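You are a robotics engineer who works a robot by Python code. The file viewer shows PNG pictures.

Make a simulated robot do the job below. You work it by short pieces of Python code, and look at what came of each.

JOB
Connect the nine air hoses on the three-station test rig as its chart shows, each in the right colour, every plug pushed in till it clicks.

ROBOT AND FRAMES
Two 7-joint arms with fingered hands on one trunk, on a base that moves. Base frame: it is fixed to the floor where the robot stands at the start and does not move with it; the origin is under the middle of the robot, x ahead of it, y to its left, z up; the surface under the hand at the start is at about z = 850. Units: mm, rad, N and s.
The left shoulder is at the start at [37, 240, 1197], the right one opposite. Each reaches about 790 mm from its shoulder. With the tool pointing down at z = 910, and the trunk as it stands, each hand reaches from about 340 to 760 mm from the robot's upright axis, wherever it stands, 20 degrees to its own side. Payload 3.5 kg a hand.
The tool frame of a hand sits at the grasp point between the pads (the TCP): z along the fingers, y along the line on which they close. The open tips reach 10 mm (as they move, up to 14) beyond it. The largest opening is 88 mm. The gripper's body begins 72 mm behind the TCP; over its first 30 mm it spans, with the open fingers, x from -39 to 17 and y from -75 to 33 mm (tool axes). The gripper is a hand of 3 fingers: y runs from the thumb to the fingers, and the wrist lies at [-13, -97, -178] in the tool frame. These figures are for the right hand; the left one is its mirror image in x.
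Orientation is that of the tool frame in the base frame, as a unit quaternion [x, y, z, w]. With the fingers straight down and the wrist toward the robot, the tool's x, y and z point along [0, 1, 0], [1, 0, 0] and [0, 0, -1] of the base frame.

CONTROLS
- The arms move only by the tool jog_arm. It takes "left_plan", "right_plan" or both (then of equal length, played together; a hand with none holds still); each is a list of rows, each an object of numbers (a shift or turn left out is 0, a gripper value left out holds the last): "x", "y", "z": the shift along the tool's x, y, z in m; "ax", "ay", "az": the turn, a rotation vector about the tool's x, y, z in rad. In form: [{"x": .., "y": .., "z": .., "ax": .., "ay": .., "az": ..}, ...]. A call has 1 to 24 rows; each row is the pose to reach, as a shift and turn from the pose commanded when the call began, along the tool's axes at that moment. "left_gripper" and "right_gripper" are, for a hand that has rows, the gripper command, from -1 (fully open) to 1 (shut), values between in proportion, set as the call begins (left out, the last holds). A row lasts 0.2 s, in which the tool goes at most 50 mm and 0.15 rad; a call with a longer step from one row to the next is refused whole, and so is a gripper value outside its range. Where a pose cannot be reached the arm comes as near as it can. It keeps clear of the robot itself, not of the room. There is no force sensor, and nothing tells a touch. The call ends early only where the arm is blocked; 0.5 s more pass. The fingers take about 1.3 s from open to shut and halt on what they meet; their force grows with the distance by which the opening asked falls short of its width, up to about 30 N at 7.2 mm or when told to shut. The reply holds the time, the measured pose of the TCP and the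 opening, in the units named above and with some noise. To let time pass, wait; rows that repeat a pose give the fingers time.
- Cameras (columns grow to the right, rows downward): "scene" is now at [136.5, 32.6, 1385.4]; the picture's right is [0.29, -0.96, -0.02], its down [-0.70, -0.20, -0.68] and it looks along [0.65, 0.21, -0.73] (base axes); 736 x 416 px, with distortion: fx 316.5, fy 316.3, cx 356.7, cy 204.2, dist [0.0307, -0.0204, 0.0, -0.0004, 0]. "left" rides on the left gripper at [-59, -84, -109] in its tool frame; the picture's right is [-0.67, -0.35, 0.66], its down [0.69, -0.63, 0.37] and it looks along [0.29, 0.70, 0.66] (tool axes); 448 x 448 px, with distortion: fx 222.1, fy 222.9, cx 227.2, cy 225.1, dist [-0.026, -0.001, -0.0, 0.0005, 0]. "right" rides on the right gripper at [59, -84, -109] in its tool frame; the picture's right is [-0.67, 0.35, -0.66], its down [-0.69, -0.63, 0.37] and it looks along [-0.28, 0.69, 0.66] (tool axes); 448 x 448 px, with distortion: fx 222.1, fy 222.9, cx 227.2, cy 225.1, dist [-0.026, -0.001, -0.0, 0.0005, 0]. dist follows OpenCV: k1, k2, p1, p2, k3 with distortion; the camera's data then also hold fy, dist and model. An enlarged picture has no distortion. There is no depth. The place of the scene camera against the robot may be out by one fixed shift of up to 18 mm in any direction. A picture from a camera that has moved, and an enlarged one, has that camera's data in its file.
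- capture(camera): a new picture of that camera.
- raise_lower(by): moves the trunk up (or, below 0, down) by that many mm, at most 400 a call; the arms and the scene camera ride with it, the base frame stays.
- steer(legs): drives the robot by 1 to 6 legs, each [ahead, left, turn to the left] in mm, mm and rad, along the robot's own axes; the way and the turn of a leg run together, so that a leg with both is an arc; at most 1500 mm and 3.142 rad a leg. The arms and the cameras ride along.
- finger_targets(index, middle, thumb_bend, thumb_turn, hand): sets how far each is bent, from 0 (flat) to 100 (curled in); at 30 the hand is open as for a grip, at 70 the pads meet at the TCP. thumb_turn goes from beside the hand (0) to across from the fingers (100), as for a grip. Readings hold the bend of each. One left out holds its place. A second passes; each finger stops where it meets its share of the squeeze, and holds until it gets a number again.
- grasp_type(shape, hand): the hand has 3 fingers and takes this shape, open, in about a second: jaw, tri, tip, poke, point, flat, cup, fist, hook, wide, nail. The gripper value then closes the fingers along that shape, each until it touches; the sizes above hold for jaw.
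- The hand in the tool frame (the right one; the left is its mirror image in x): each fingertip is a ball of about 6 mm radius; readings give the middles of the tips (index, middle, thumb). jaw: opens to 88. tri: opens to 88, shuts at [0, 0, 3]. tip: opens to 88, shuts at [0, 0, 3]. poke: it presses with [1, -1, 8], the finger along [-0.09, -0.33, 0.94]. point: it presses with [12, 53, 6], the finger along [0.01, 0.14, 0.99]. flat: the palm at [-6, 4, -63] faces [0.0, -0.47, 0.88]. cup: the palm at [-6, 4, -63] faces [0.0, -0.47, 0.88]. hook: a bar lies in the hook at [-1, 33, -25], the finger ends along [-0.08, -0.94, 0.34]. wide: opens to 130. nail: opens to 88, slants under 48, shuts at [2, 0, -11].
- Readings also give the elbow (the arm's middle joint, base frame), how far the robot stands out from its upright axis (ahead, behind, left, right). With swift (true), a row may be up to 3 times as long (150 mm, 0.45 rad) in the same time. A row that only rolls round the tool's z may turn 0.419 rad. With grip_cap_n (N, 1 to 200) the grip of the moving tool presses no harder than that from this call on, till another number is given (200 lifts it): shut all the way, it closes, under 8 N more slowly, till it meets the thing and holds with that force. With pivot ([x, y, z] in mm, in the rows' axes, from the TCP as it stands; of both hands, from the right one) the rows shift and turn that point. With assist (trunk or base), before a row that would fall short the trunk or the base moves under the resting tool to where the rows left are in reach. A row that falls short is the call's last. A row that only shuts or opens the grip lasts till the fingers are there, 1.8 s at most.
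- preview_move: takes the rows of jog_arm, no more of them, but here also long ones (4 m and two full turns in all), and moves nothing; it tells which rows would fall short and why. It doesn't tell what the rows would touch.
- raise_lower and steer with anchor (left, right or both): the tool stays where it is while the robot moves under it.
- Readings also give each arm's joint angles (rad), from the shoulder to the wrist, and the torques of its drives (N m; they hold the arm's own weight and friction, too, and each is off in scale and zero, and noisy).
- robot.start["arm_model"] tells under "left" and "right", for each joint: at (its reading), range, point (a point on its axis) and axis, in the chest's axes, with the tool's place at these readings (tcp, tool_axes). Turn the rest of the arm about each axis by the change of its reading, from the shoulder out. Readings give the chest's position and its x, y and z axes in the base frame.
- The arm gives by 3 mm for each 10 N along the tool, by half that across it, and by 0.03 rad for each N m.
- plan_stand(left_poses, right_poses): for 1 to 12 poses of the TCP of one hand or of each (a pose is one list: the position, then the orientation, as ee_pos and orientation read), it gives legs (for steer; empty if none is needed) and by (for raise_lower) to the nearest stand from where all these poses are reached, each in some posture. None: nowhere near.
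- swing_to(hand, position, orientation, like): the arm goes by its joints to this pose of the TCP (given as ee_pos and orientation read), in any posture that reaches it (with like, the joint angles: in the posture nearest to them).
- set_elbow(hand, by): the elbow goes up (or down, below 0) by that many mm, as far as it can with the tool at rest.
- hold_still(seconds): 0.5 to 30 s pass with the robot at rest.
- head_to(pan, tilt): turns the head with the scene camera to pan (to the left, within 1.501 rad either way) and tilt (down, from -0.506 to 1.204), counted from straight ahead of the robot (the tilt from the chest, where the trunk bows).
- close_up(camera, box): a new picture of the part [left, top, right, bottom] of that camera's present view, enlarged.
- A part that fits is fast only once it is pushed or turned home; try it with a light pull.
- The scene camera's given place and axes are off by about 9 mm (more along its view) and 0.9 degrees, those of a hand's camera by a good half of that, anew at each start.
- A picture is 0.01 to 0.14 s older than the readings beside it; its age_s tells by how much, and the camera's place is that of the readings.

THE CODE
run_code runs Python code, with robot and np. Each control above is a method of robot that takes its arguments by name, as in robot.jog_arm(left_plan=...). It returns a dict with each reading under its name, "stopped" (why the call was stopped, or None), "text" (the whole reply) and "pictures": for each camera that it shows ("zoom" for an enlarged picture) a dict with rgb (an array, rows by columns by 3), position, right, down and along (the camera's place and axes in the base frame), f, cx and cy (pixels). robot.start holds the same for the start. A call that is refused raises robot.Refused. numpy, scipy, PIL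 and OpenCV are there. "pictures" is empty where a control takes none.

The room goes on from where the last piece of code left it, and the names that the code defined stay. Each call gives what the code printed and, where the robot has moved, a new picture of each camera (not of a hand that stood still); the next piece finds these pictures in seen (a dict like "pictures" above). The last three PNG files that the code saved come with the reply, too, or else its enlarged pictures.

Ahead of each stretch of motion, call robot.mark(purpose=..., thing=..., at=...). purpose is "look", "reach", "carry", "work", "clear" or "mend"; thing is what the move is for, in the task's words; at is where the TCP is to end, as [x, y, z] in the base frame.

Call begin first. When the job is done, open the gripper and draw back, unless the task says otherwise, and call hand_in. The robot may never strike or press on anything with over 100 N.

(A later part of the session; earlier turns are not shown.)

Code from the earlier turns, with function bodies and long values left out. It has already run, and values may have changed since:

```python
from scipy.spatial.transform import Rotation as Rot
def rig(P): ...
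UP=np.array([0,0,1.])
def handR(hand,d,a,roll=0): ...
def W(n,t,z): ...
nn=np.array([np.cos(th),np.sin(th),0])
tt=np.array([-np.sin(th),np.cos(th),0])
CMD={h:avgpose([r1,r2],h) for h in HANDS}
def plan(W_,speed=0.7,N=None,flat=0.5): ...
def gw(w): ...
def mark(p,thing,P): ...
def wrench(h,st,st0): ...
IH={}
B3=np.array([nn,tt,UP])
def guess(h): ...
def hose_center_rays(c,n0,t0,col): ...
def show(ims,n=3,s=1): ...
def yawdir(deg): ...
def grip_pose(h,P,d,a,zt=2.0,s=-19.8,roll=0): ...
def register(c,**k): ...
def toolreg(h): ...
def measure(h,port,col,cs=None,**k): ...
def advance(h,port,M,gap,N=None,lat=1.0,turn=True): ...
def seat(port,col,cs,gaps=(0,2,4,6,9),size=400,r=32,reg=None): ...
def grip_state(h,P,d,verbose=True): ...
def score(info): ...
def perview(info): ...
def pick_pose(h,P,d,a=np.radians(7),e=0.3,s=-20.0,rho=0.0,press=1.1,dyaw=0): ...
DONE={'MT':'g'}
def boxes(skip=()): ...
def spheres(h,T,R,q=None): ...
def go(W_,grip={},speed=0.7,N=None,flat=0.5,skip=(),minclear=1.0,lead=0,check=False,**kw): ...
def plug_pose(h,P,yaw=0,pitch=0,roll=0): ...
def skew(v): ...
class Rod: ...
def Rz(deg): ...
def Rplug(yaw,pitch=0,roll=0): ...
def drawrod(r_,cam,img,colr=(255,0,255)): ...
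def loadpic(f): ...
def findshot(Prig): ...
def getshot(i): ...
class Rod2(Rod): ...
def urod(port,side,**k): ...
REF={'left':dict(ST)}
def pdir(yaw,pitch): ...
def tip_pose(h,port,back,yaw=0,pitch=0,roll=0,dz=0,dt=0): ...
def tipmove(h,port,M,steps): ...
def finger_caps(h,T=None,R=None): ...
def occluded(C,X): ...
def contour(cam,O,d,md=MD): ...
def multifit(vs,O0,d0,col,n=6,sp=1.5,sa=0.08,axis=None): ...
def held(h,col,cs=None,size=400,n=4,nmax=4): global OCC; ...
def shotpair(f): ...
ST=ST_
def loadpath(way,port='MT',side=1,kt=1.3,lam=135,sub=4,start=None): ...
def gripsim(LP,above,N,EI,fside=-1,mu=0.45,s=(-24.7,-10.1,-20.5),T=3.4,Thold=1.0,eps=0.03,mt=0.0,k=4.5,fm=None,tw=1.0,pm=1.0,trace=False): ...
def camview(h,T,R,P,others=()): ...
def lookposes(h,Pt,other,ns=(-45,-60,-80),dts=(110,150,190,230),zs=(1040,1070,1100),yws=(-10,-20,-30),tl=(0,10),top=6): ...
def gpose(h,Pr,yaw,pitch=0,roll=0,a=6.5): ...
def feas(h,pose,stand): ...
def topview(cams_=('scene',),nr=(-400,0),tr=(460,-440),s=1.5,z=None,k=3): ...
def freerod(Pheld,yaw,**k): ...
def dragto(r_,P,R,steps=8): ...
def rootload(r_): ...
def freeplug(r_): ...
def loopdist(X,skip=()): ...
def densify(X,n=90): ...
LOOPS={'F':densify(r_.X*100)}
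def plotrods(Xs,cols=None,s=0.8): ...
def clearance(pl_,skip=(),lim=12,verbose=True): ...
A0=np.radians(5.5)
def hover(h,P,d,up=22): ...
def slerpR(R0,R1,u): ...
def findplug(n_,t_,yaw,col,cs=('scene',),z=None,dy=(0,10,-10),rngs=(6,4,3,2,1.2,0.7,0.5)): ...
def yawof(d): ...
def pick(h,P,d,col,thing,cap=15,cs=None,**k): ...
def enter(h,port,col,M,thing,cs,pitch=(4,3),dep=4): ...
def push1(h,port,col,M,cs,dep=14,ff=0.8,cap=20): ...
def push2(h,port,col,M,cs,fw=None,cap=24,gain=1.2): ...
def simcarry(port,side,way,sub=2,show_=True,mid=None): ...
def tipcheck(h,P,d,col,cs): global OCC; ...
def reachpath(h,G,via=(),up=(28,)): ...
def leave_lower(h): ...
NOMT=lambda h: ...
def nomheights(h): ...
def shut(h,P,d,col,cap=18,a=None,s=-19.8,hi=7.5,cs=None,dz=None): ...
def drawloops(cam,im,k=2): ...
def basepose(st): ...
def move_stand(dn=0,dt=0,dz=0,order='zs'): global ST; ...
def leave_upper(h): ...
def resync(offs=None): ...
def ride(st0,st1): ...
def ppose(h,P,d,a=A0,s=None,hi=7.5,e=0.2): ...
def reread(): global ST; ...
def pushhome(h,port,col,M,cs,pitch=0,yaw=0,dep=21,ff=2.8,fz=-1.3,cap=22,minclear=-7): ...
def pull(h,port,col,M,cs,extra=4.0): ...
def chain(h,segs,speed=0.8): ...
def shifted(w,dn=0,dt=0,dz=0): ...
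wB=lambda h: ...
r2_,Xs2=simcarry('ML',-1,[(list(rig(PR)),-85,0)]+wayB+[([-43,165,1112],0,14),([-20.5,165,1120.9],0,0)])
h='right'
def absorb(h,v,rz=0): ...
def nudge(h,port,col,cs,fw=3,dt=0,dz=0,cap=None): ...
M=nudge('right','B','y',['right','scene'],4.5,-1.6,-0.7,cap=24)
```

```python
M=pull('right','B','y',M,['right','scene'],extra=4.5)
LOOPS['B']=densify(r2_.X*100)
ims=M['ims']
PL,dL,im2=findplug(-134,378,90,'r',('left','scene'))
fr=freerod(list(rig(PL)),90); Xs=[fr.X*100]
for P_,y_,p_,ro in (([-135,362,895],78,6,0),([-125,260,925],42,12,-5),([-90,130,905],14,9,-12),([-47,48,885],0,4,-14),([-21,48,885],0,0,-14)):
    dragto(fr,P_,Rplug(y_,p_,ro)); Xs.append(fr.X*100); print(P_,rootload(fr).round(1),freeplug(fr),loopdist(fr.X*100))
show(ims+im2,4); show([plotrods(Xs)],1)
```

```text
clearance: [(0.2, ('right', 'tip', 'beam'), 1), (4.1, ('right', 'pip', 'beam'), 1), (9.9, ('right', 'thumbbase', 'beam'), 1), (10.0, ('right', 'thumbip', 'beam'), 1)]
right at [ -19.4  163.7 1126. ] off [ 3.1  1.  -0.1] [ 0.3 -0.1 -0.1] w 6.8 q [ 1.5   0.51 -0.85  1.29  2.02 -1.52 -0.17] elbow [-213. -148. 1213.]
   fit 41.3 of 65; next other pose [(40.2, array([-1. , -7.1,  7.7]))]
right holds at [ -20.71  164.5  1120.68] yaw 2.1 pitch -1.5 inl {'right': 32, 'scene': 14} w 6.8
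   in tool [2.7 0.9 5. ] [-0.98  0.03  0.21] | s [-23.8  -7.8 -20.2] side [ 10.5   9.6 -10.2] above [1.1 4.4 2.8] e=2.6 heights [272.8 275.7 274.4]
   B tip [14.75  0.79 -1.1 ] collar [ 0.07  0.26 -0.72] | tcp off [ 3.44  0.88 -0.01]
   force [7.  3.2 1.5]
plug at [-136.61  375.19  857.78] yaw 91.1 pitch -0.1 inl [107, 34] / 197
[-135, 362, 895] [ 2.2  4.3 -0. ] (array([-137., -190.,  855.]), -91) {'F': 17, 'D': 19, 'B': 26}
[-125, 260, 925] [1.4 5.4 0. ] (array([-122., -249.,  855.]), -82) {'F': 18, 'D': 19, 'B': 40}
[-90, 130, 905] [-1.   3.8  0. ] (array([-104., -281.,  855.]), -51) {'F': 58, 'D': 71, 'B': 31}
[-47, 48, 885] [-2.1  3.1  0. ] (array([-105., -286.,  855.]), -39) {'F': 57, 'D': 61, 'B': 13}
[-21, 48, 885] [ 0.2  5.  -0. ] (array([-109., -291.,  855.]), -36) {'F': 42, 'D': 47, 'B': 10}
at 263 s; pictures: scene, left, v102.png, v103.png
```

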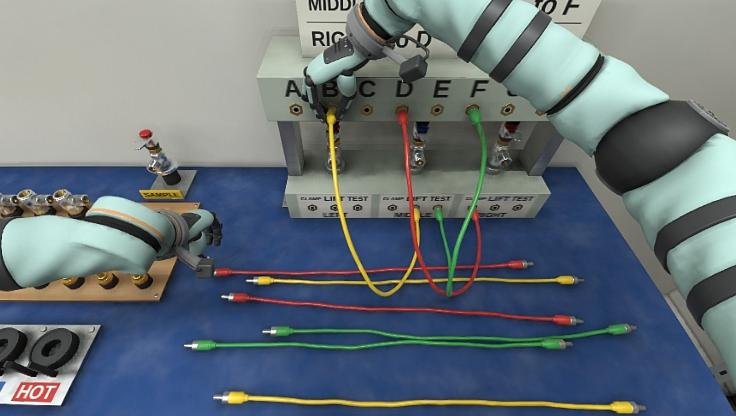

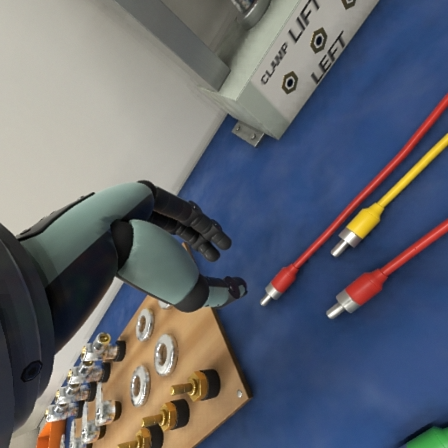

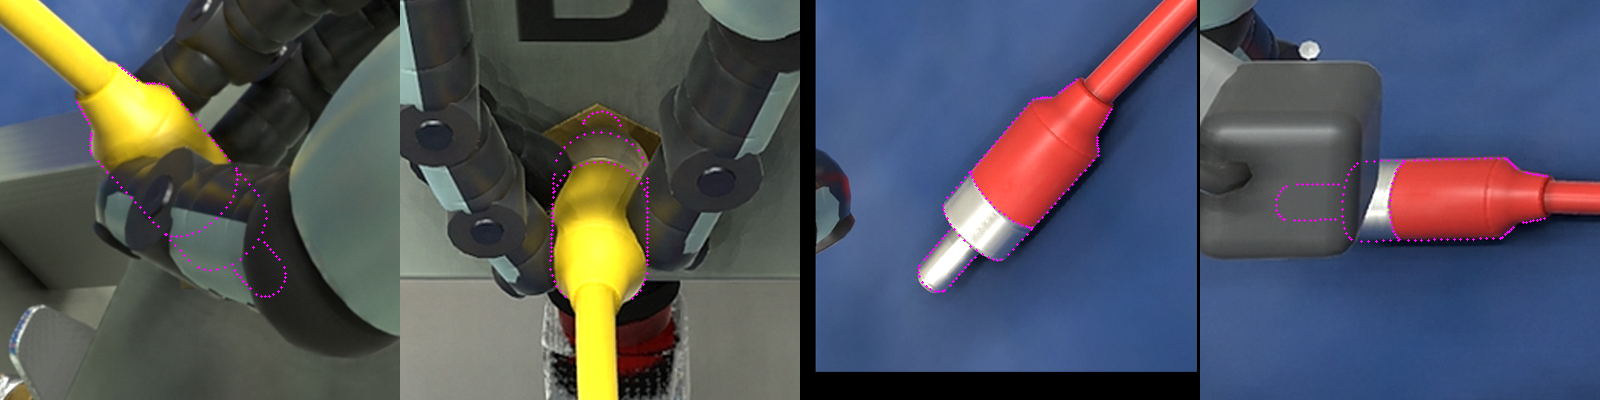

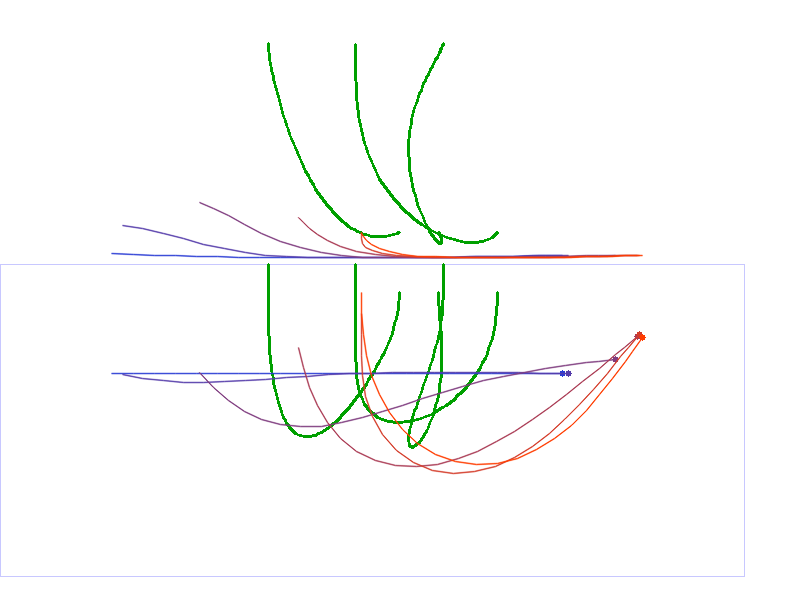

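```python
DONE['B']='y'
h='left'; G=ppose(h,W(*rig(PL)[:2],856.7),yawdir(yawof(dL)),a=np.radians(7.5),s=-19.5)
T0,R0=CMD['right']; RRw=handR('right',yawdir(-50),A0)
WR=leave_upper('right')+[(W(-65,70,1165),slerpR(R0,RRw,0.1)),(W(-85,-90,1150),slerpR(R0,RRw,0.35)),(W(-105,-235,1030),slerpR(R0,RRw,0.8)),(W(-110,-305,950),RRw)]
mark('reach','red hose plug for MIDDLE CLAMP',G[0])
go({h:reachpath(h,(G[0]+UP*0.3,G[1])),'right':WR},grip={'right':gw(26)},lead=2,skip=('B',),speed=0.8)
PL,dL,L,side,ims=tipcheck(h,PL,dL,'r',[h,'scene']); print(nomheights(h))
g_=seat('B','y',['scene'])
show(ims+g_[3],3)
```

```text
clearance: [(7.7, ('right', 'tip', 'beam'), 1), (11.6, ('right', 'pip', 'beam'), 1)]
left at [-135.7  373.3  863.3] off [ 0.2 -2.8  2.1] [ 0.2  0.  -0.5] w 26.1 q [ 0.81  1.17 -1.2   2.15  0.83 -1.48  1.79] elbow [-362.  604. 1128.]
right at [-110.2 -304.5  949.3] off [-0.2  0.5 -0.7] [-0.   0.3 -0. ] w 27.3 q [ 0.36  1.54 -0.5   1.74  1.99 -0.86 -0.36] elbow [-467. -411. 1194.]
plug at [-136.05  374.23  857.25] yaw 90.4 pitch -0.7 inl [49, 20] / 118
   in tool [ 0.8 -0.1  5.9] [0.99 0.   0.15] | s [-27.  -13.  -21.4] side [ 18.3  17.8 -19. ] above [2.  3.9 4. ] e=3.3 heights [10.2 12.  12.2]
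[ 9.83 12.4  11.93]
SEAT B gap 0.10 side [-0.1  -0.09] yaw,pitch [1.1 0.8] inl [58]
at 269 s; pictures: scene, right, left, v104.png
```

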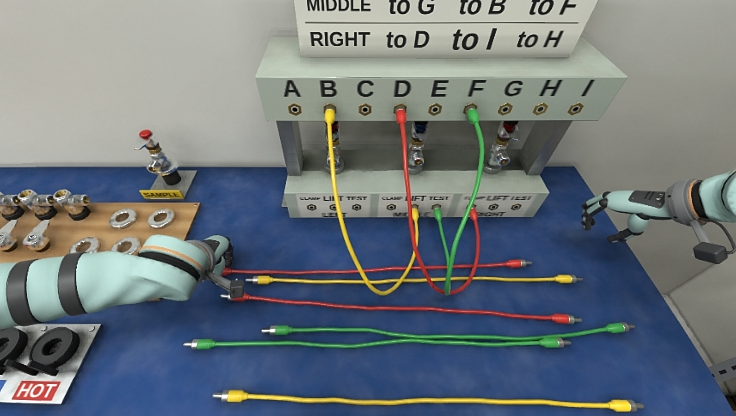

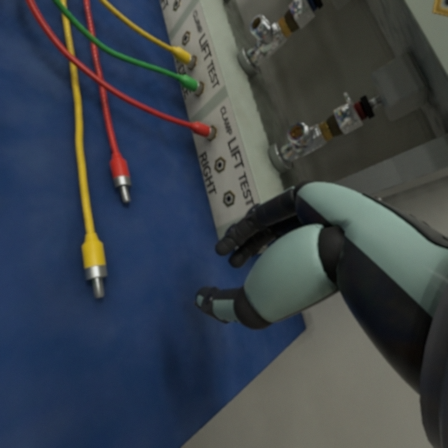

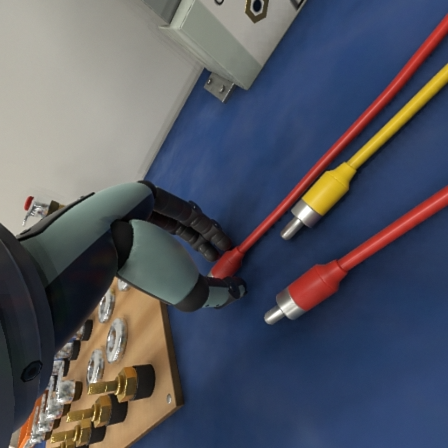

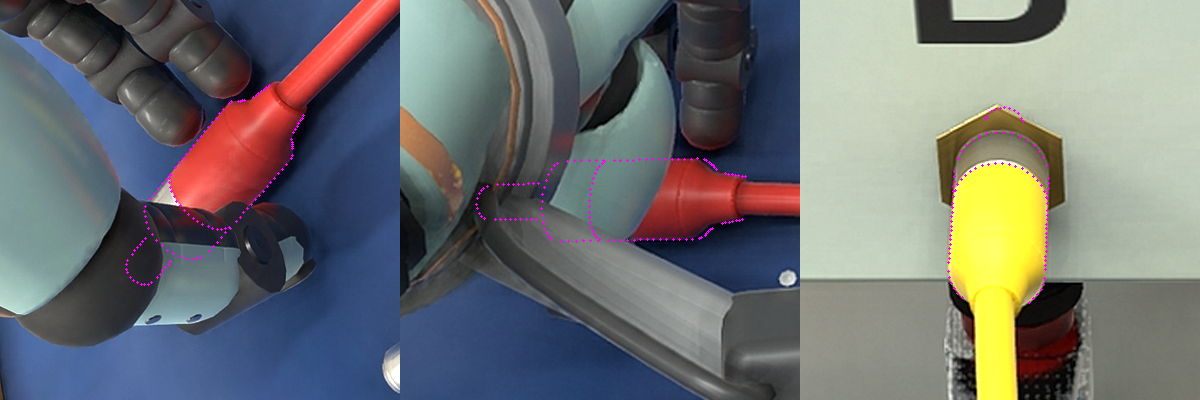

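```python
O,d,ims=shut('left',PL,dL,'r',cap=16,s=-19.2,hi=7.4)
show(ims,2)
```

```text
correct along 2.8 side 0.0 dz -2.5
left at [-137.5  376.   861.9] off [-1.7 -2.9  3.1] [ 0.2 -0.3 -0.6] w 8.9 q [ 0.8   1.18 -1.21  2.15  0.81 -1.45  1.77] elbow [-364.  610. 1127.]
   fit 33.4 of 73; next other pose [(32.0, array([ 7.2, -1. , -2.2]))]
left holds at [-140.4   375.02  857.54] yaw 91.0 pitch -7.6 inl {'left': 8, 'scene': 29} w 8.9
   in tool [-0.8 -3.   3.8] [ 0.96 -0.02  0.26] | s [-24.7 -12.2 -20.3] side [ 12.   12.2 -11.3] above [-0.8  3.1  1.3] e=1.0 heights [ 8.2 10.5  9.6]
   tips [[-4.5, 9.1, 3.6], [8.6, 9.0, 3.1], [-0.2, -14.3, 2.7]] [ 8.5 11.1 10.5]
at 270 s; pictures: scene, left, v105.png
```

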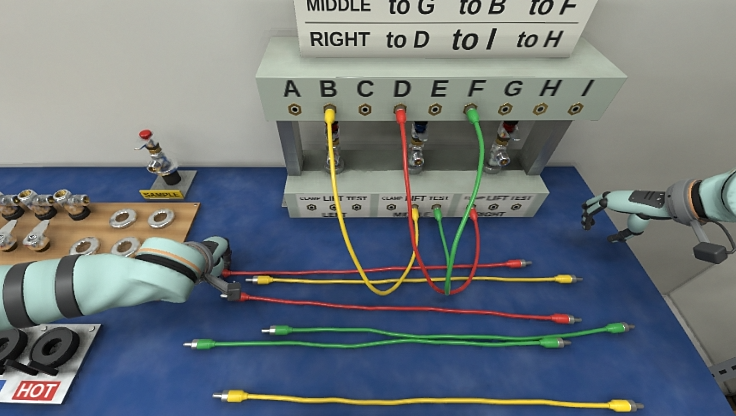

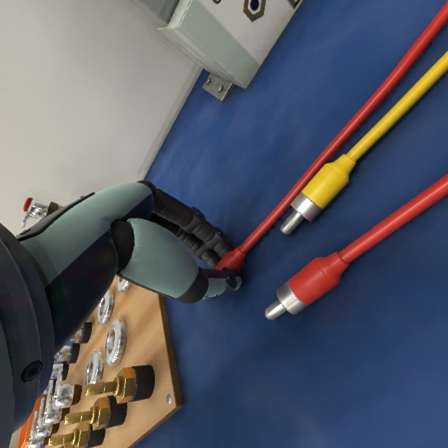

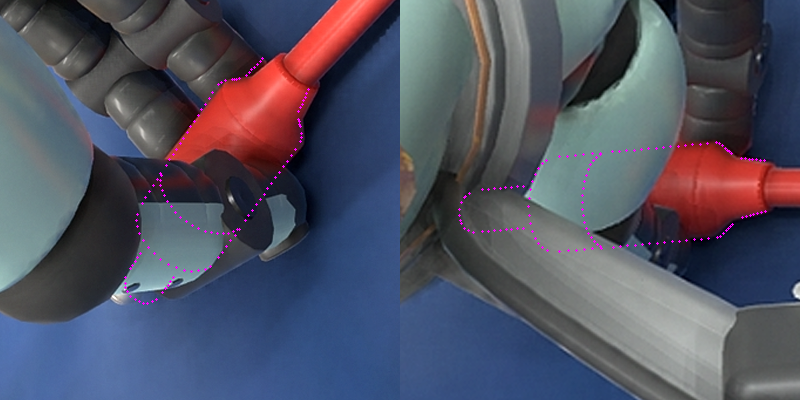

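```python
h='left'; absorb(h,(-0.5,-2.0,1.5),-0.3)
IH[h]=(np.array([-1,-2,4.0]),np.array([0.991,0,0.135]))
wp=[plug_pose(h,W(-135,362,893),80,5),plug_pose(h,W(-122,262,922),44,11,5),plug_pose(h,W(-84,135,900),14,8,12),tip_pose(h,'MC',12,0,4,14)]
print(clearance(plan({h:[tip_pose(h,'MC',-18,0,1.5,14)]},N=2),('MC',),verbose=False))
mark('carry','red hose plug to MIDDLE CLAMP',wp[-1][0])
go({h:wp},speed=0.85,lead=1)
M=measure(h,'MC','r',[h,'scene'],n=8); print(ST[h+'_fingertips'])
show(M['ims'],len(M['ims']))
```

```text
2.3907342775139675
   loops: [(3.6, ('left', 'forearm', 'B'), 18), (18.9, ('left', 'wrist', 'B'), 16)]
left at [-49.7  46.5 886.1] off [-2.4 -0.5 -0.8] [0.4 0.1 0. ] w 8.0 q [ 1.81  0.3  -2.35  1.27  1.02  0.48  0.41] elbow [-213.  321. 1251.]
   fit 77.1 of 111; next other pose [(57.5, array([-0. , -1.2, -0.9]))]
left holds at [-50.47  47.94 881.19] yaw 1.9 pitch 2.6 inl {'left': 38, 'scene': 47} w 8.0
   in tool [-1.6 -2.7  4.8] [ 0.99 -0.04  0.15] | s [-24.8  -9.8 -18.9] side [ 11.6  10.7 -10. ] above [1.4 3.8 3.1] e=2.7 heights [36.1 38.8 32.8]
   MC tip [-15.03   1.12  -2.1 ] collar [-29.71   0.63  -2.77] | tcp off [-2.65 -0.59 -0.18]
[[-4.9, 9.0, 2.8], [10.2, 7.5, 2.7], [0.4, -12.8, 2.0]]
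at 275 s; pictures: scene, left, v106.png
```

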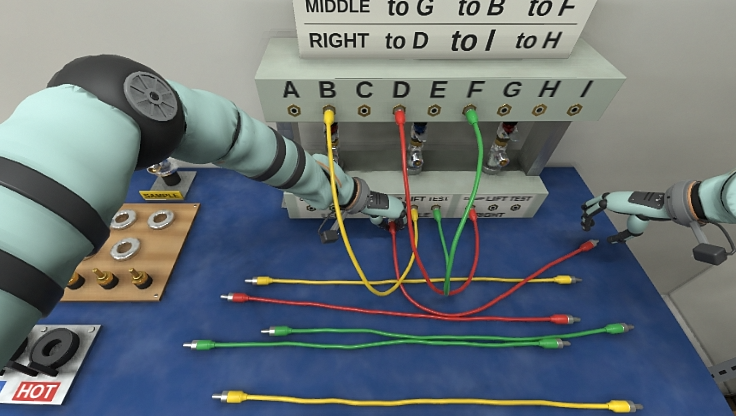

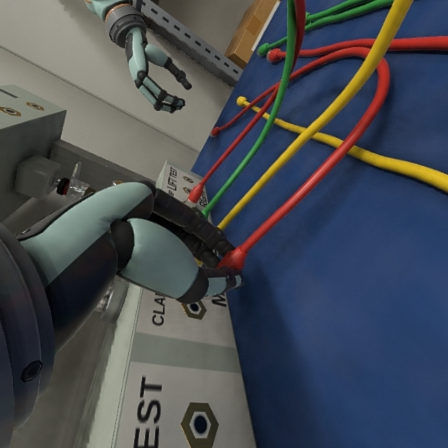

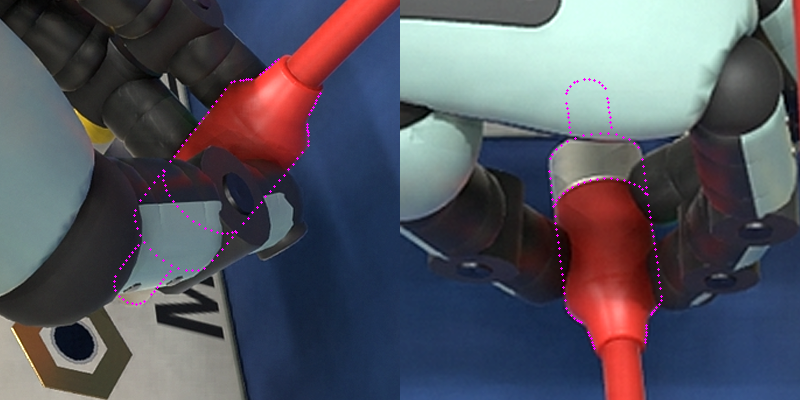

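```python
M=enter('left','MC','r',M,'red hose plug into MIDDLE CLAMP',['left','scene'],pitch=(3,2.5),dep=4.5)
show(M['ims'],len(M['ims']))
```

```text
loops: [(5.0, ('left', 'forearm', 'B'), 2)]
left at [-31.2  46.6 889.8] off [-3.4 -0.5  0.7] [ 0.4 -0.2 -0.1] w 8.0 q [ 1.77  0.27 -2.35  1.12  0.79  0.56  0.59] elbow [-214.  314. 1241.]
   fit 77.2 of 107; next other pose []
left holds at [-32.18  47.62 883.94] yaw 1.0 pitch 2.2 inl {'left': 33, 'scene': 47} w 8.0
   in tool [-1.9 -2.5  5.1] [ 0.99 -0.06  0.15] | s [-24.8  -9.9 -18.4] side [ 11.3  10.7 -10.1] above [1.7 4.2 3.6] e=3.1 heights [39.1 41.9 35.9]
   MC tip [3.29 0.22 0.42] collar [-11.4   -0.03  -0.15] | tcp off [-3.69 -0.72  0.75]
   force [-1.3  0.3 -0.6]
at 276 s; pictures: scene, left, v107.png
```

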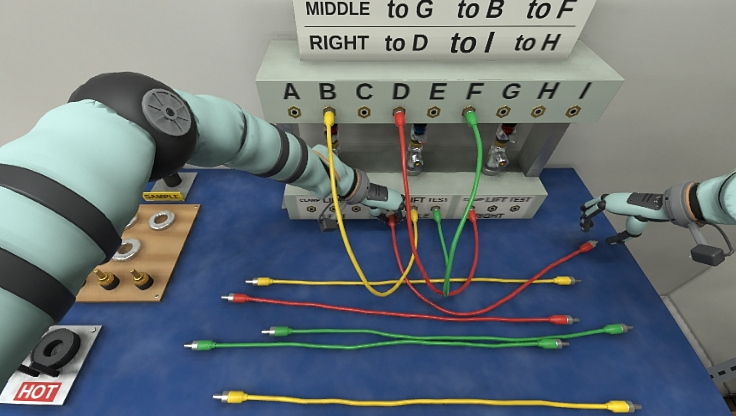

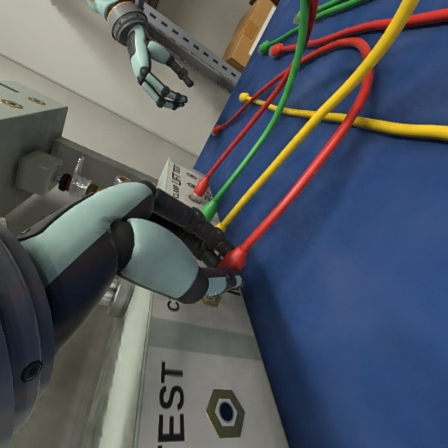

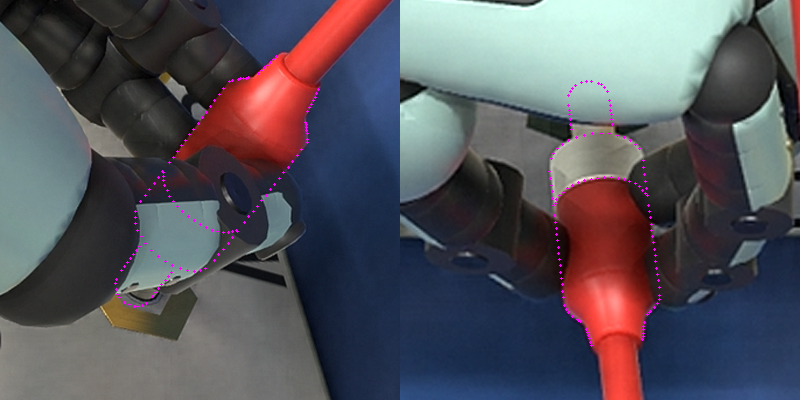

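```python
M=pushhome('left','MC','r',M,['left','scene'],pitch=2,yaw=1,dep=22.5,ff=2.8,fz=-2.0,cap=21,minclear=-8)
show(M['ims'],len(M['ims']))
```

```text
clearance: [(-5.5, ('left', 'tip', 'base'), 6), (0.3, ('left', 'pip', 'base'), 6), (1.8, ('left', 'thumbbase', 'base'), 6), (1.9, ('left', 'wrist', 'lever0'), 6), (2.4, ('left', 'thumbip', 'base'), 6)]
   loops: [(8.9, ('left', 'forearm', 'B'), 1)]
left at [-18.3  47.9 890.3] off [-9.7 -1.8  3.5] [ 0.1  0.2 -0.3] w 7.9 q [ 1.71  0.26 -2.29  1.    0.55  0.62  0.76] elbow [-212.  316. 1224.]
   fit 76.2 of 110; next other pose [(62.2, array([-1.5,  7.3,  4.5]))]
left holds at [-24.72  47.7  884.14] yaw 1.2 pitch 2.0 inl {'left': 40, 'scene': 48} w 7.9
   in tool [-6.8 -1.4  4.9] [ 0.99 -0.06  0.15] | s [-23.4  -6.7 -18.9] side [10.8 10.8 -9.4] above [0.5 4.1 3.1] e=2.4 heights [38.1 42.2 35.7]
   MC tip [10.75  0.44  0.48] collar [-3.94  0.13 -0.03] | tcp off [-10.43  -2.21   3.65]
   force [-18.2  -1.    5.5] [ 0.07 -0.05  0.05]
at 278 s; pictures: scene, left, v108.png
```

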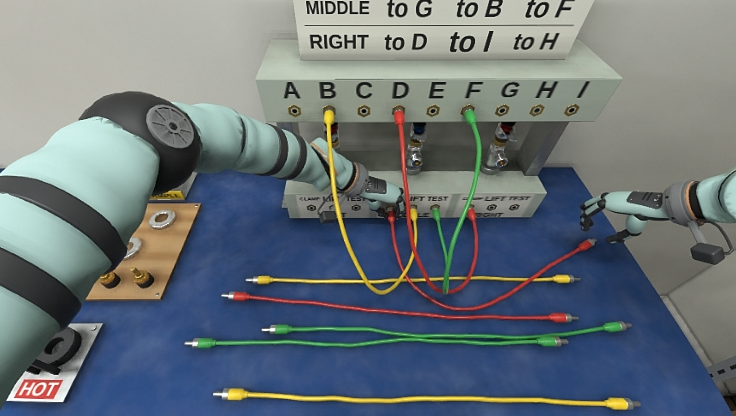

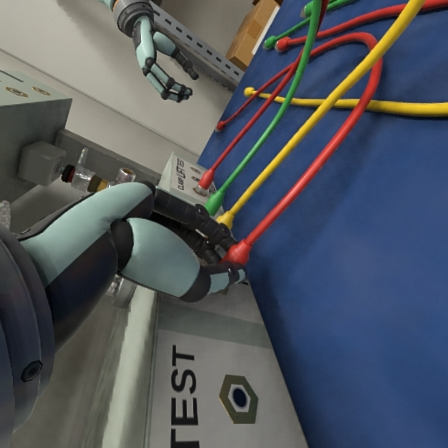

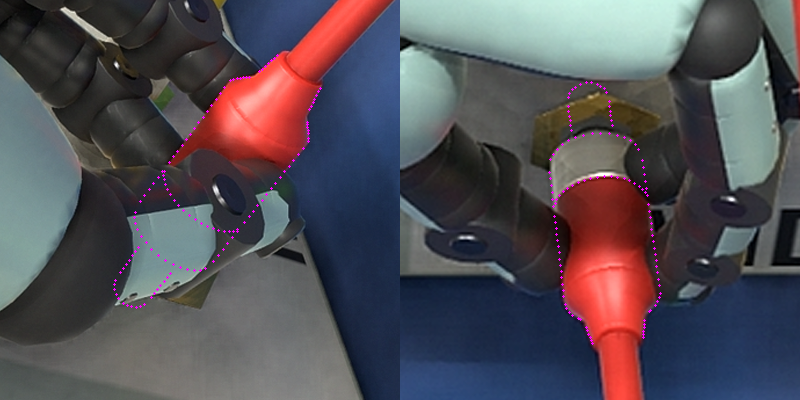

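```python
M=nudge('left','MC','r',['left','scene'],2.0,0.3,2.2,cap=24)
show(M['ims'],len(M['ims']))
```

```text
clearance: [(-6.0, ('left', 'tip', 'base'), 1), (-0.1, ('left', 'wrist', 'lever0'), 2), (0.0, ('left', 'pip', 'base'), 2), (0.4, ('left', 'thumbip', 'base'), 2), (1.0, ('left', 'thumbbase', 'base'), 2)]
   loops: [(15.3, ('left', 'forearm', 'B'), 2)]
left at [-14.   47.8 890.4] off [-7.4 -2.1  1.4] [ 0.1 -0.1 -0.2] w 8.0 q [ 1.71  0.26 -2.3   0.98  0.55  0.63  0.77] elbow [-211.  315. 1217.]
   fit 82.2 of 109; next other pose [(61.3, array([-0.3,  2. ,  1.2]))]
left holds at [-20.64  47.06 884.75] yaw 2.4 pitch 0.6 inl {'left': 39, 'scene': 51} w 8.0
   in tool [-6.9 -0.7  4.5] [ 0.98 -0.09  0.17] | s [-18.7  -7.  -18.5] side [ 11.3  11.1 -10.1] above [0.8 3.3 2.8] e=2.3 heights [39.3 41.9 35.8]
   MC tip [14.83  0.56  0.22] collar [ 0.14 -0.06  0.07] | tcp off [-8.2  -2.57  1.58]
   force [-17.6  -1.7   3.2] [-0.07 -0.26  0.09]
at 279 s; pictures: scene, left, v109.png
```

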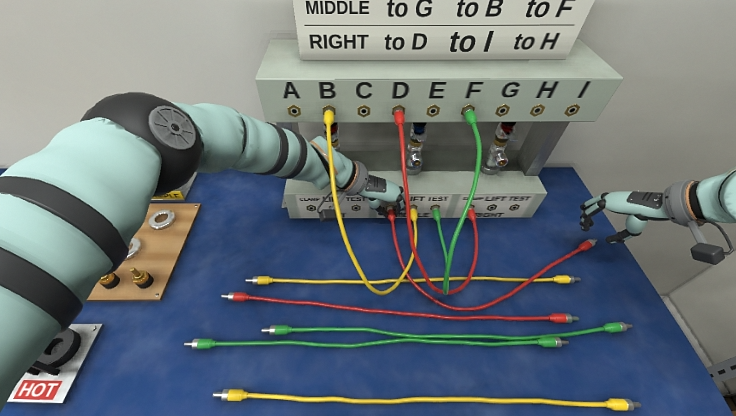

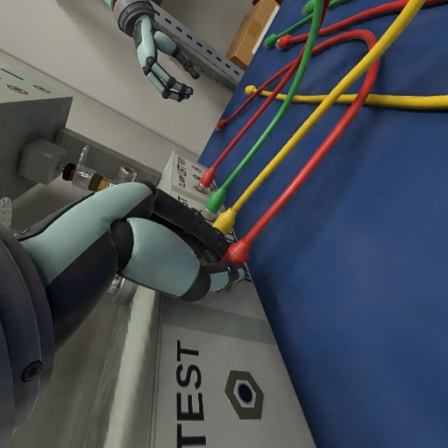

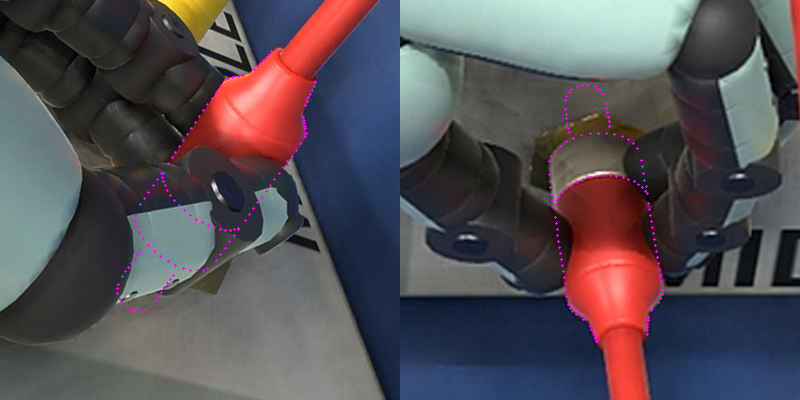

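```python
M=pull('left','MC','r',M,['left','scene'])
show([topview()],1)
```

```text
clearance: [(-0.6, ('left', 'tip', 'base'), 1), (5.8, ('left', 'pip', 'base'), 1), (6.8, ('left', 'wrist', 'lever0'), 1), (7.3, ('left', 'thumbip', 'base'), 1), (7.4, ('left', 'thumbbase', 'base'), 1)]
   loops: [(12.7, ('left', 'forearm', 'B'), 2)]
left at [-16.9  48.7 889.6] off [ 3.6 -0.   0.1] [ 0.3 -0.6  0.2] w 7.8 q [ 1.73  0.3  -2.26  1.08  0.58  0.54  0.74] elbow [-209.  329. 1230.]
   fit 78.6 of 117; next other pose [(56.2, array([-0.5,  4.5,  2.8]))]
left holds at [-20.84  48.58 884.63] yaw -0.6 pitch 0.8 inl {'left': 36, 'scene': 50} w 7.8
   in tool [-3.4 -1.3  5.2] [ 0.98 -0.03  0.19] | s [-21.6  -9.6 -17.8] side [11.6 11.  -9.3] above [1.  4.7 3.8] e=3.1 heights [39.3 42.9 37. ]
   MC tip [14.65  0.18  0.25] collar [-0.05  0.34  0.04] | tcp off [ 1.89 -0.1   1.03]
   force [12.1 -0.8  0.8]
at 279 s; pictures: scene, left, v110.png
```

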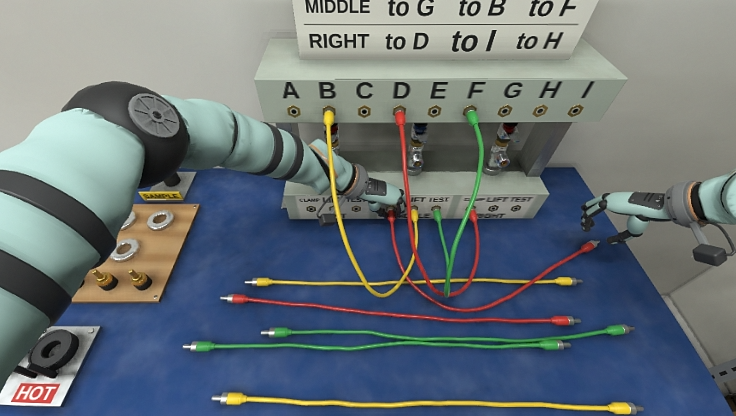

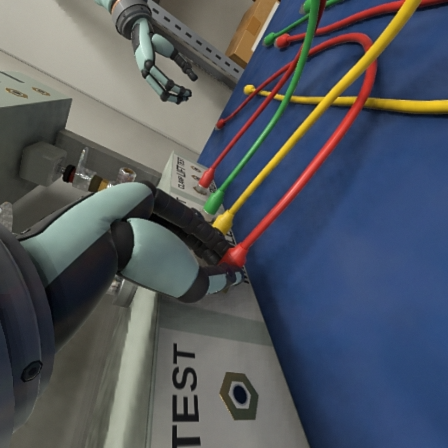

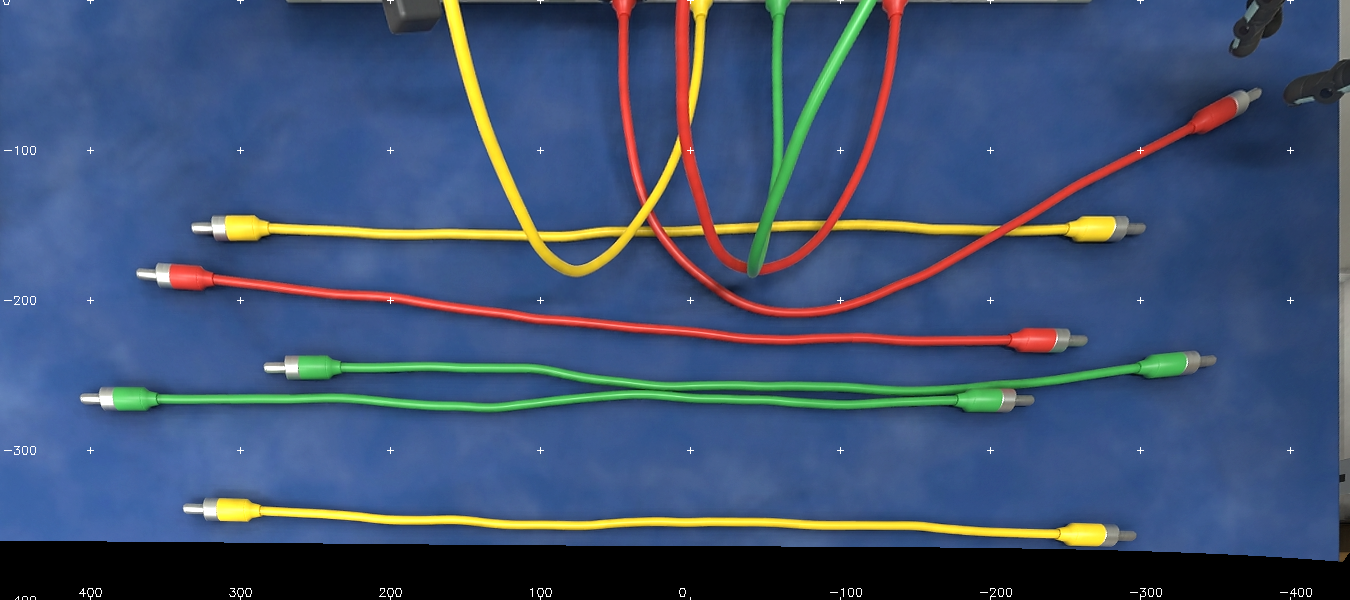

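```python
DONE['MC']='r'
PR,dR,ims=findplug(-77,-346,-60,'r',('right','scene'))
wayG=[([-82,-332,895],-54,6),([-105,-255,1000],-30,18),([-88,-165,1085],-7,23)]
r3_,Xs3=simcarry('MC',-1,[(list(rig(PR)),yawof(dR),0)]+wayG+[([-43,-110,1111],0,16),([-20.5,-110,1120.9],0,0)])
show(ims,2); show([plotrods(Xs3)],1)
```

```text
plug at [ -81.05 -343.7   857.35] yaw -62.2 pitch 0.2 inl [103, 92] / 214
[ -82. -338.  876.] [-58.   3.] load [3.5 3.5 0.4] F 123.0 {'F': 27, 'D': 33, 'B': 9}
[ -82. -332.  895.] [-54.   6.] load [2.9 4.5 0.3] F 129.0 {'F': 27, 'D': 34, 'B': 9}
[ -94. -294.  948.] [-42.  12.] load [ 2.5  6.6 -0.3] F 141.0 {'F': 34, 'D': 40, 'B': 10}
[-105. -255. 1000.] [-30.  18.] load [ 1.4  7.8 -1.2] F 148.0 {'F': 37, 'D': 43, 'B': 11}
[ -96. -210. 1042.] [-18.  20.] load [ 1.1  8.9 -2.1] F 160.0 {'F': 37, 'D': 43, 'B': 13}
[ -88. -165. 1085.] [-7. 23.] load [ 0.8  9.9 -3. ] F 174.0 {'F': 29, 'D': 37, 'B': 15}
[ -66. -138. 1098.] [-4. 20.] load [ 1.7 10.7 -3.3] F 179.0 {'F': 23, 'D': 30, 'B': 16}
[ -43. -110. 1111.] [ 0. 16.] load [ 2.4 11.3 -3.6] F 183.0 {'F': 13, 'D': 20, 'B': 15}
[ -32. -110. 1116.] [0. 8.] load [ 1.9 12.7 -3.8] F 185.0 {'F': 4, 'D': 12, 'B': 11}
[ -20. -110. 1121.] [0. 0.] load [ 1.3 14.1 -4. ] F 211.0 {'F': 7, 'D': 4, 'B': 7}
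at 279 s; pictures: v111.png, v112.png
```

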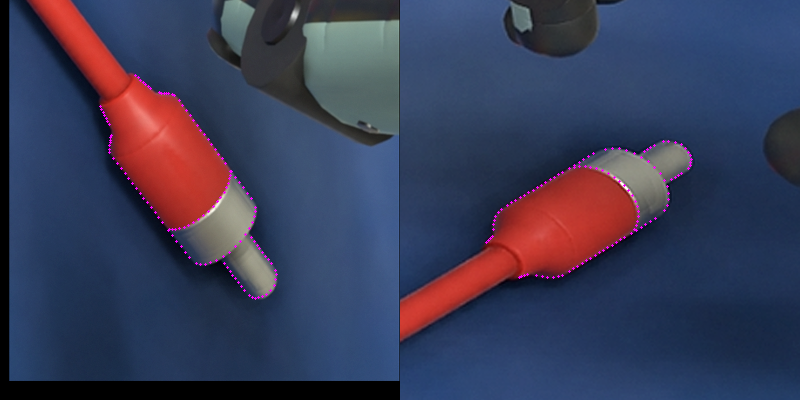

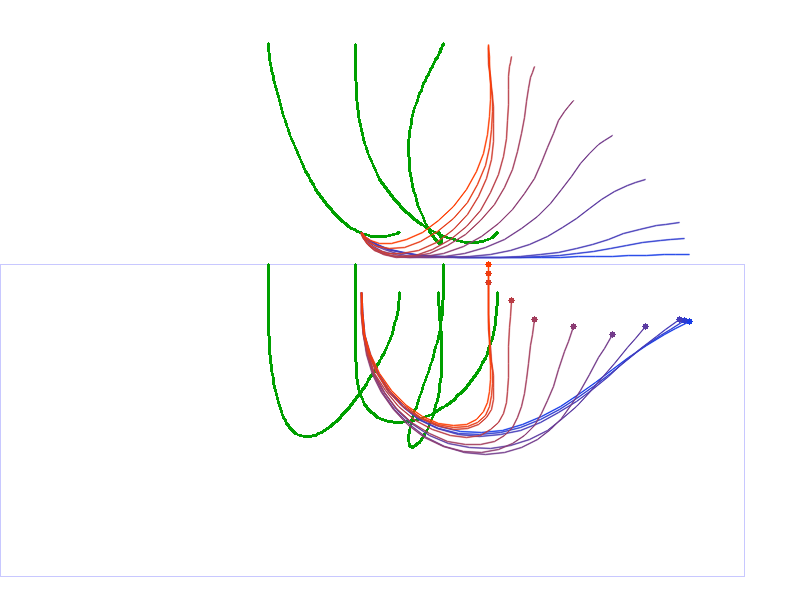

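```python
h='right'; G=ppose(h,W(*rig(PR)[:2],856.7),yawdir(yawof(dR)),a=np.radians(5),s=-19.0)
T0,R0=CMD['left']; RLw=handR('left',yawdir(65),A0)
WL=[(T0+UP*9-nn*14+tt*2,R0),(T0+UP*26-nn*30+tt*32,R0),(W(-85,180,925),slerpR(R0,RLw,0.35)),(W(-135,300,930),RLw)]
mark('reach','red hose plug for port G',G[0])
go({h:reachpath(h,(G[0]+UP*0.5,G[1])),'left':WL},grip={'left':gw(23)},lead=2,skip=('MC',),speed=0.75,minclear=0)
PR,dR,L,side,ims=tipcheck(h,PR,dR,'r',[h,'scene']); print(nomheights(h))
g_=seat('MC','r',['scene'])
show(ims+g_[3],3)
```

```text
clearance: [(6.4, ('left', 'tip', 'base'), 1)]
   loops: [(11.2, ('left', 'forearm', 'B'), 3), (13.9, ('left', 'wrist', 'B'), 4)]
right at [ -83.5 -343.8  860.9] off [-3.8  0.9 -0.3] [ 0.  -0.1  0.1] w 27.3 q [ 0.39  1.32 -0.59  1.46  1.78 -0.74 -0.32] elbow [-446. -404. 1137.]
left at [-136.8  301.2  931.1] off [-1.8  1.2  1.1] [ 0.3 -0.  -0.5] w 21.6 q [ 1.41  1.23 -1.7   2.25  0.88 -1.07  1.58] elbow [-307.  582. 1241.]
plug at [ -80.85 -343.85  856.76] yaw -62.2 pitch 0.7 inl [40, 93] / 159
   in tool [-1.1  1.   3.2] [-1.   -0.    0.07] | s [-26.8 -11.9 -22.3] side [ 17.1  17.7 -19.7] above [-0.8  1.   1.1] e=0.5 heights [6.8 8.8 8.7]
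[7.67 9.57 9.49]
SEAT MC gap 1.44 side [ 0.05 -0.04] yaw,pitch [-1.  -0.8] inl [70]
at 284 s; pictures: scene, right, left, v113.png
```

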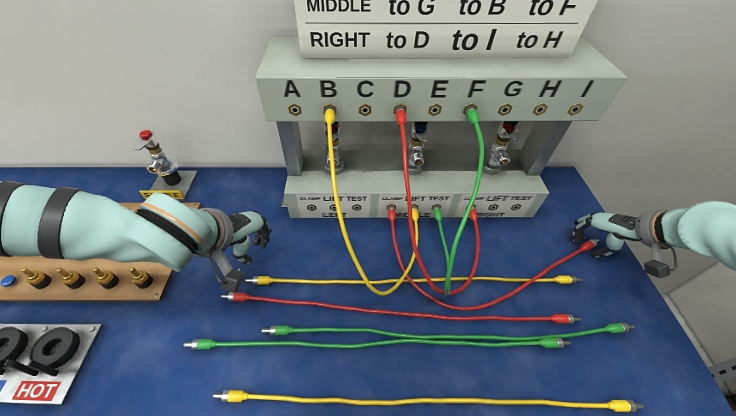

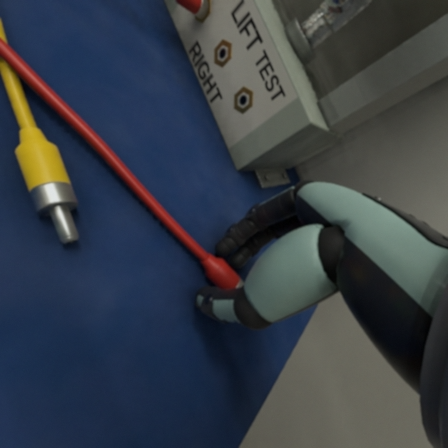

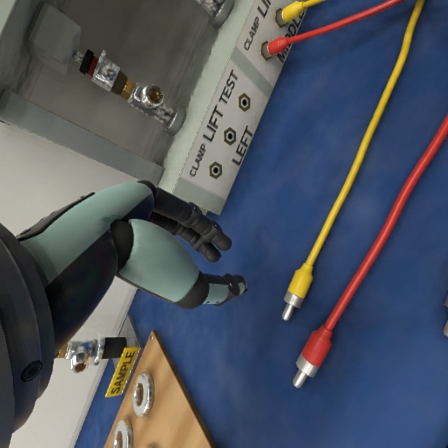

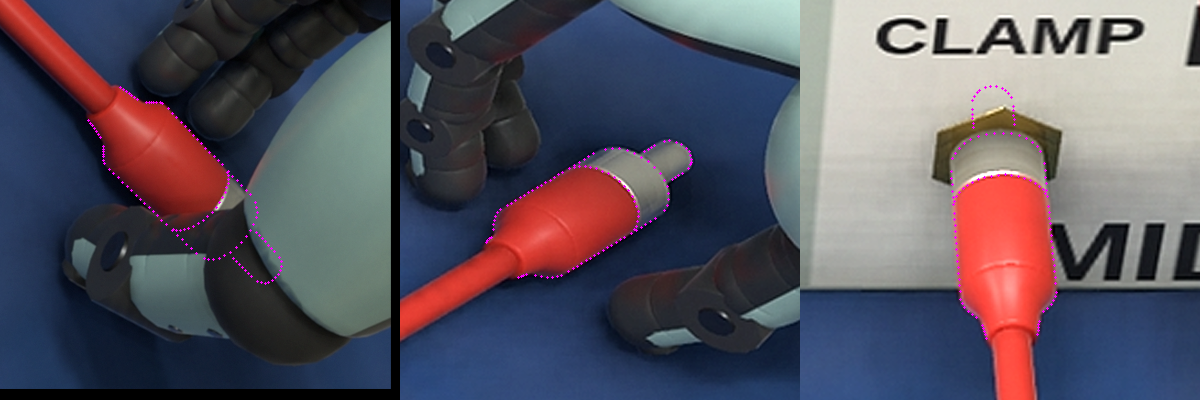

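```python
g_=seat('MC','r',['scene','left'])
O,d,ims=shut('right',PR,dR,'r',cap=18,s=-18.7,dz=0.0)
show(ims+g_[3],4)
```

```text
SEAT MC gap 0.92 side [ 0.02 -0.22] yaw,pitch [-0.8  0.6] inl [73, 70]
   correct along 3.2 side 0.0 dz 0.0
right at [ -80.1 -346.8  860.2] off [-1.9  0.7 -1. ] [ 0.  -0.1  0.2] w 6.7 q [ 0.4   1.31 -0.59  1.45  1.8  -0.75 -0.33] elbow [-444. -397. 1131.]
   fit 88.0 of 114; next other pose [(25.9, array([2.9, 4. , 2.4]))]
right holds at [ -81.95 -344.61  856.68] yaw -62.7 pitch 1.0 inl {'right': 37, 'scene': 64} w 6.7
   in tool [ 1.7 -1.4  3.9] [-1.   -0.01  0.07] | s [-24.3 -10.3 -19.2] side [ 10.7  12.9 -11.8] above [0.3 0.3 1.6] e=1.0 heights [7.8 8.1 9.2]
   tips [[5.1, 9.4, 3.4], [-8.9, 11.4, 4.3], [0.1, -13.2, 2.4]] [7.  8.9 8.8]
at 285 s; pictures: scene, right, v114.png
```

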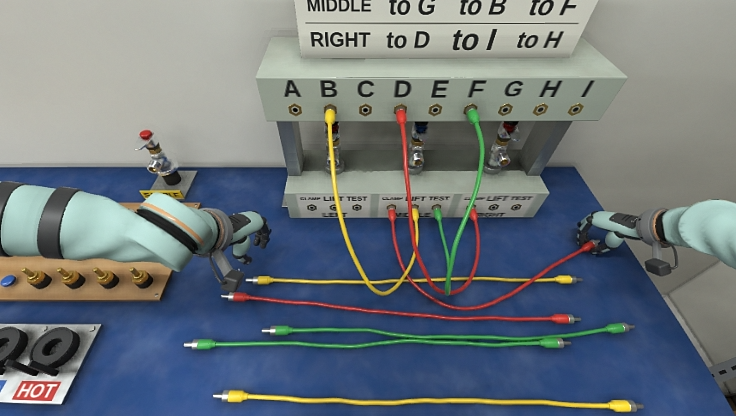

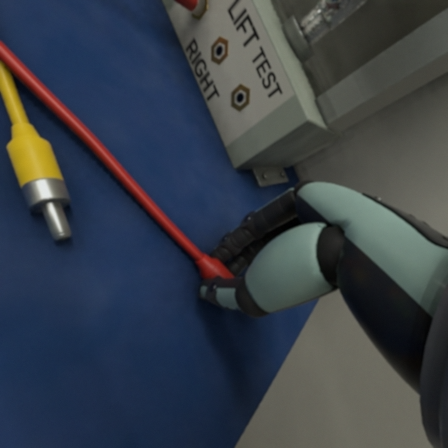

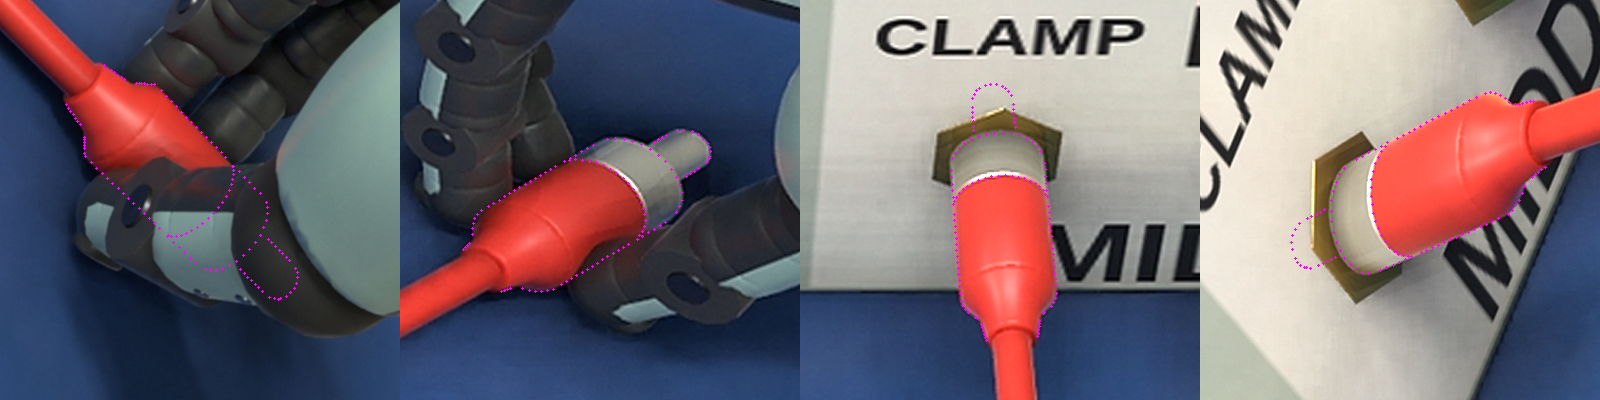

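```python
h='right'
wp=[plug_pose(h,W(*p),y,pt) for p,y,pt in wayG]+[tip_pose(h,'G',12,0,15)]
mark('carry','red hose plug to port G',wp[-1][0])
go({h:wp},speed=0.85)
M=measure(h,'G','r',[h,'scene'],n=8); print(ST[h+'_fingertips'])
show(M['ims'],len(M['ims']))
```

```text
right at [ -47.3 -108.  1116.3] off [-1.3  0.6  0.4] [ 0.2 -0.1  0. ] w 4.3 q [ 1.09  1.2  -0.63  1.68  2.29 -1.5  -0.59] elbow [-326. -351. 1201.]
   fit 33.1 of 56; next other pose [(29.1, array([2. , 0.8, 1. ]))]
right holds at [ -46.28 -109.67 1114.79] yaw -6.5 pitch 29.1 inl {'right': 23, 'scene': 12} w 4.3
   in tool [-2.4 -1.2  1.1] [-0.98 -0.11 -0.19] | s [-30.4 -16.8 -20.5] side [ 5.7 12.  -8.5] above [-0.1 -3.3 -1.3] e=-1.3 heights [261.2 265.2 264.4]
   G tip [-15.47  -3.2   11.19] collar [-28.23  -1.74   4.04] | tcp off [-2.91  0.16 -0.9 ]
[[6.4, 5.4, 2.9], [-8.2, 10.2, 3.5], [-2.0, -9.8, 2.3]]
at 289 s; pictures: scene, right, v115.png
```

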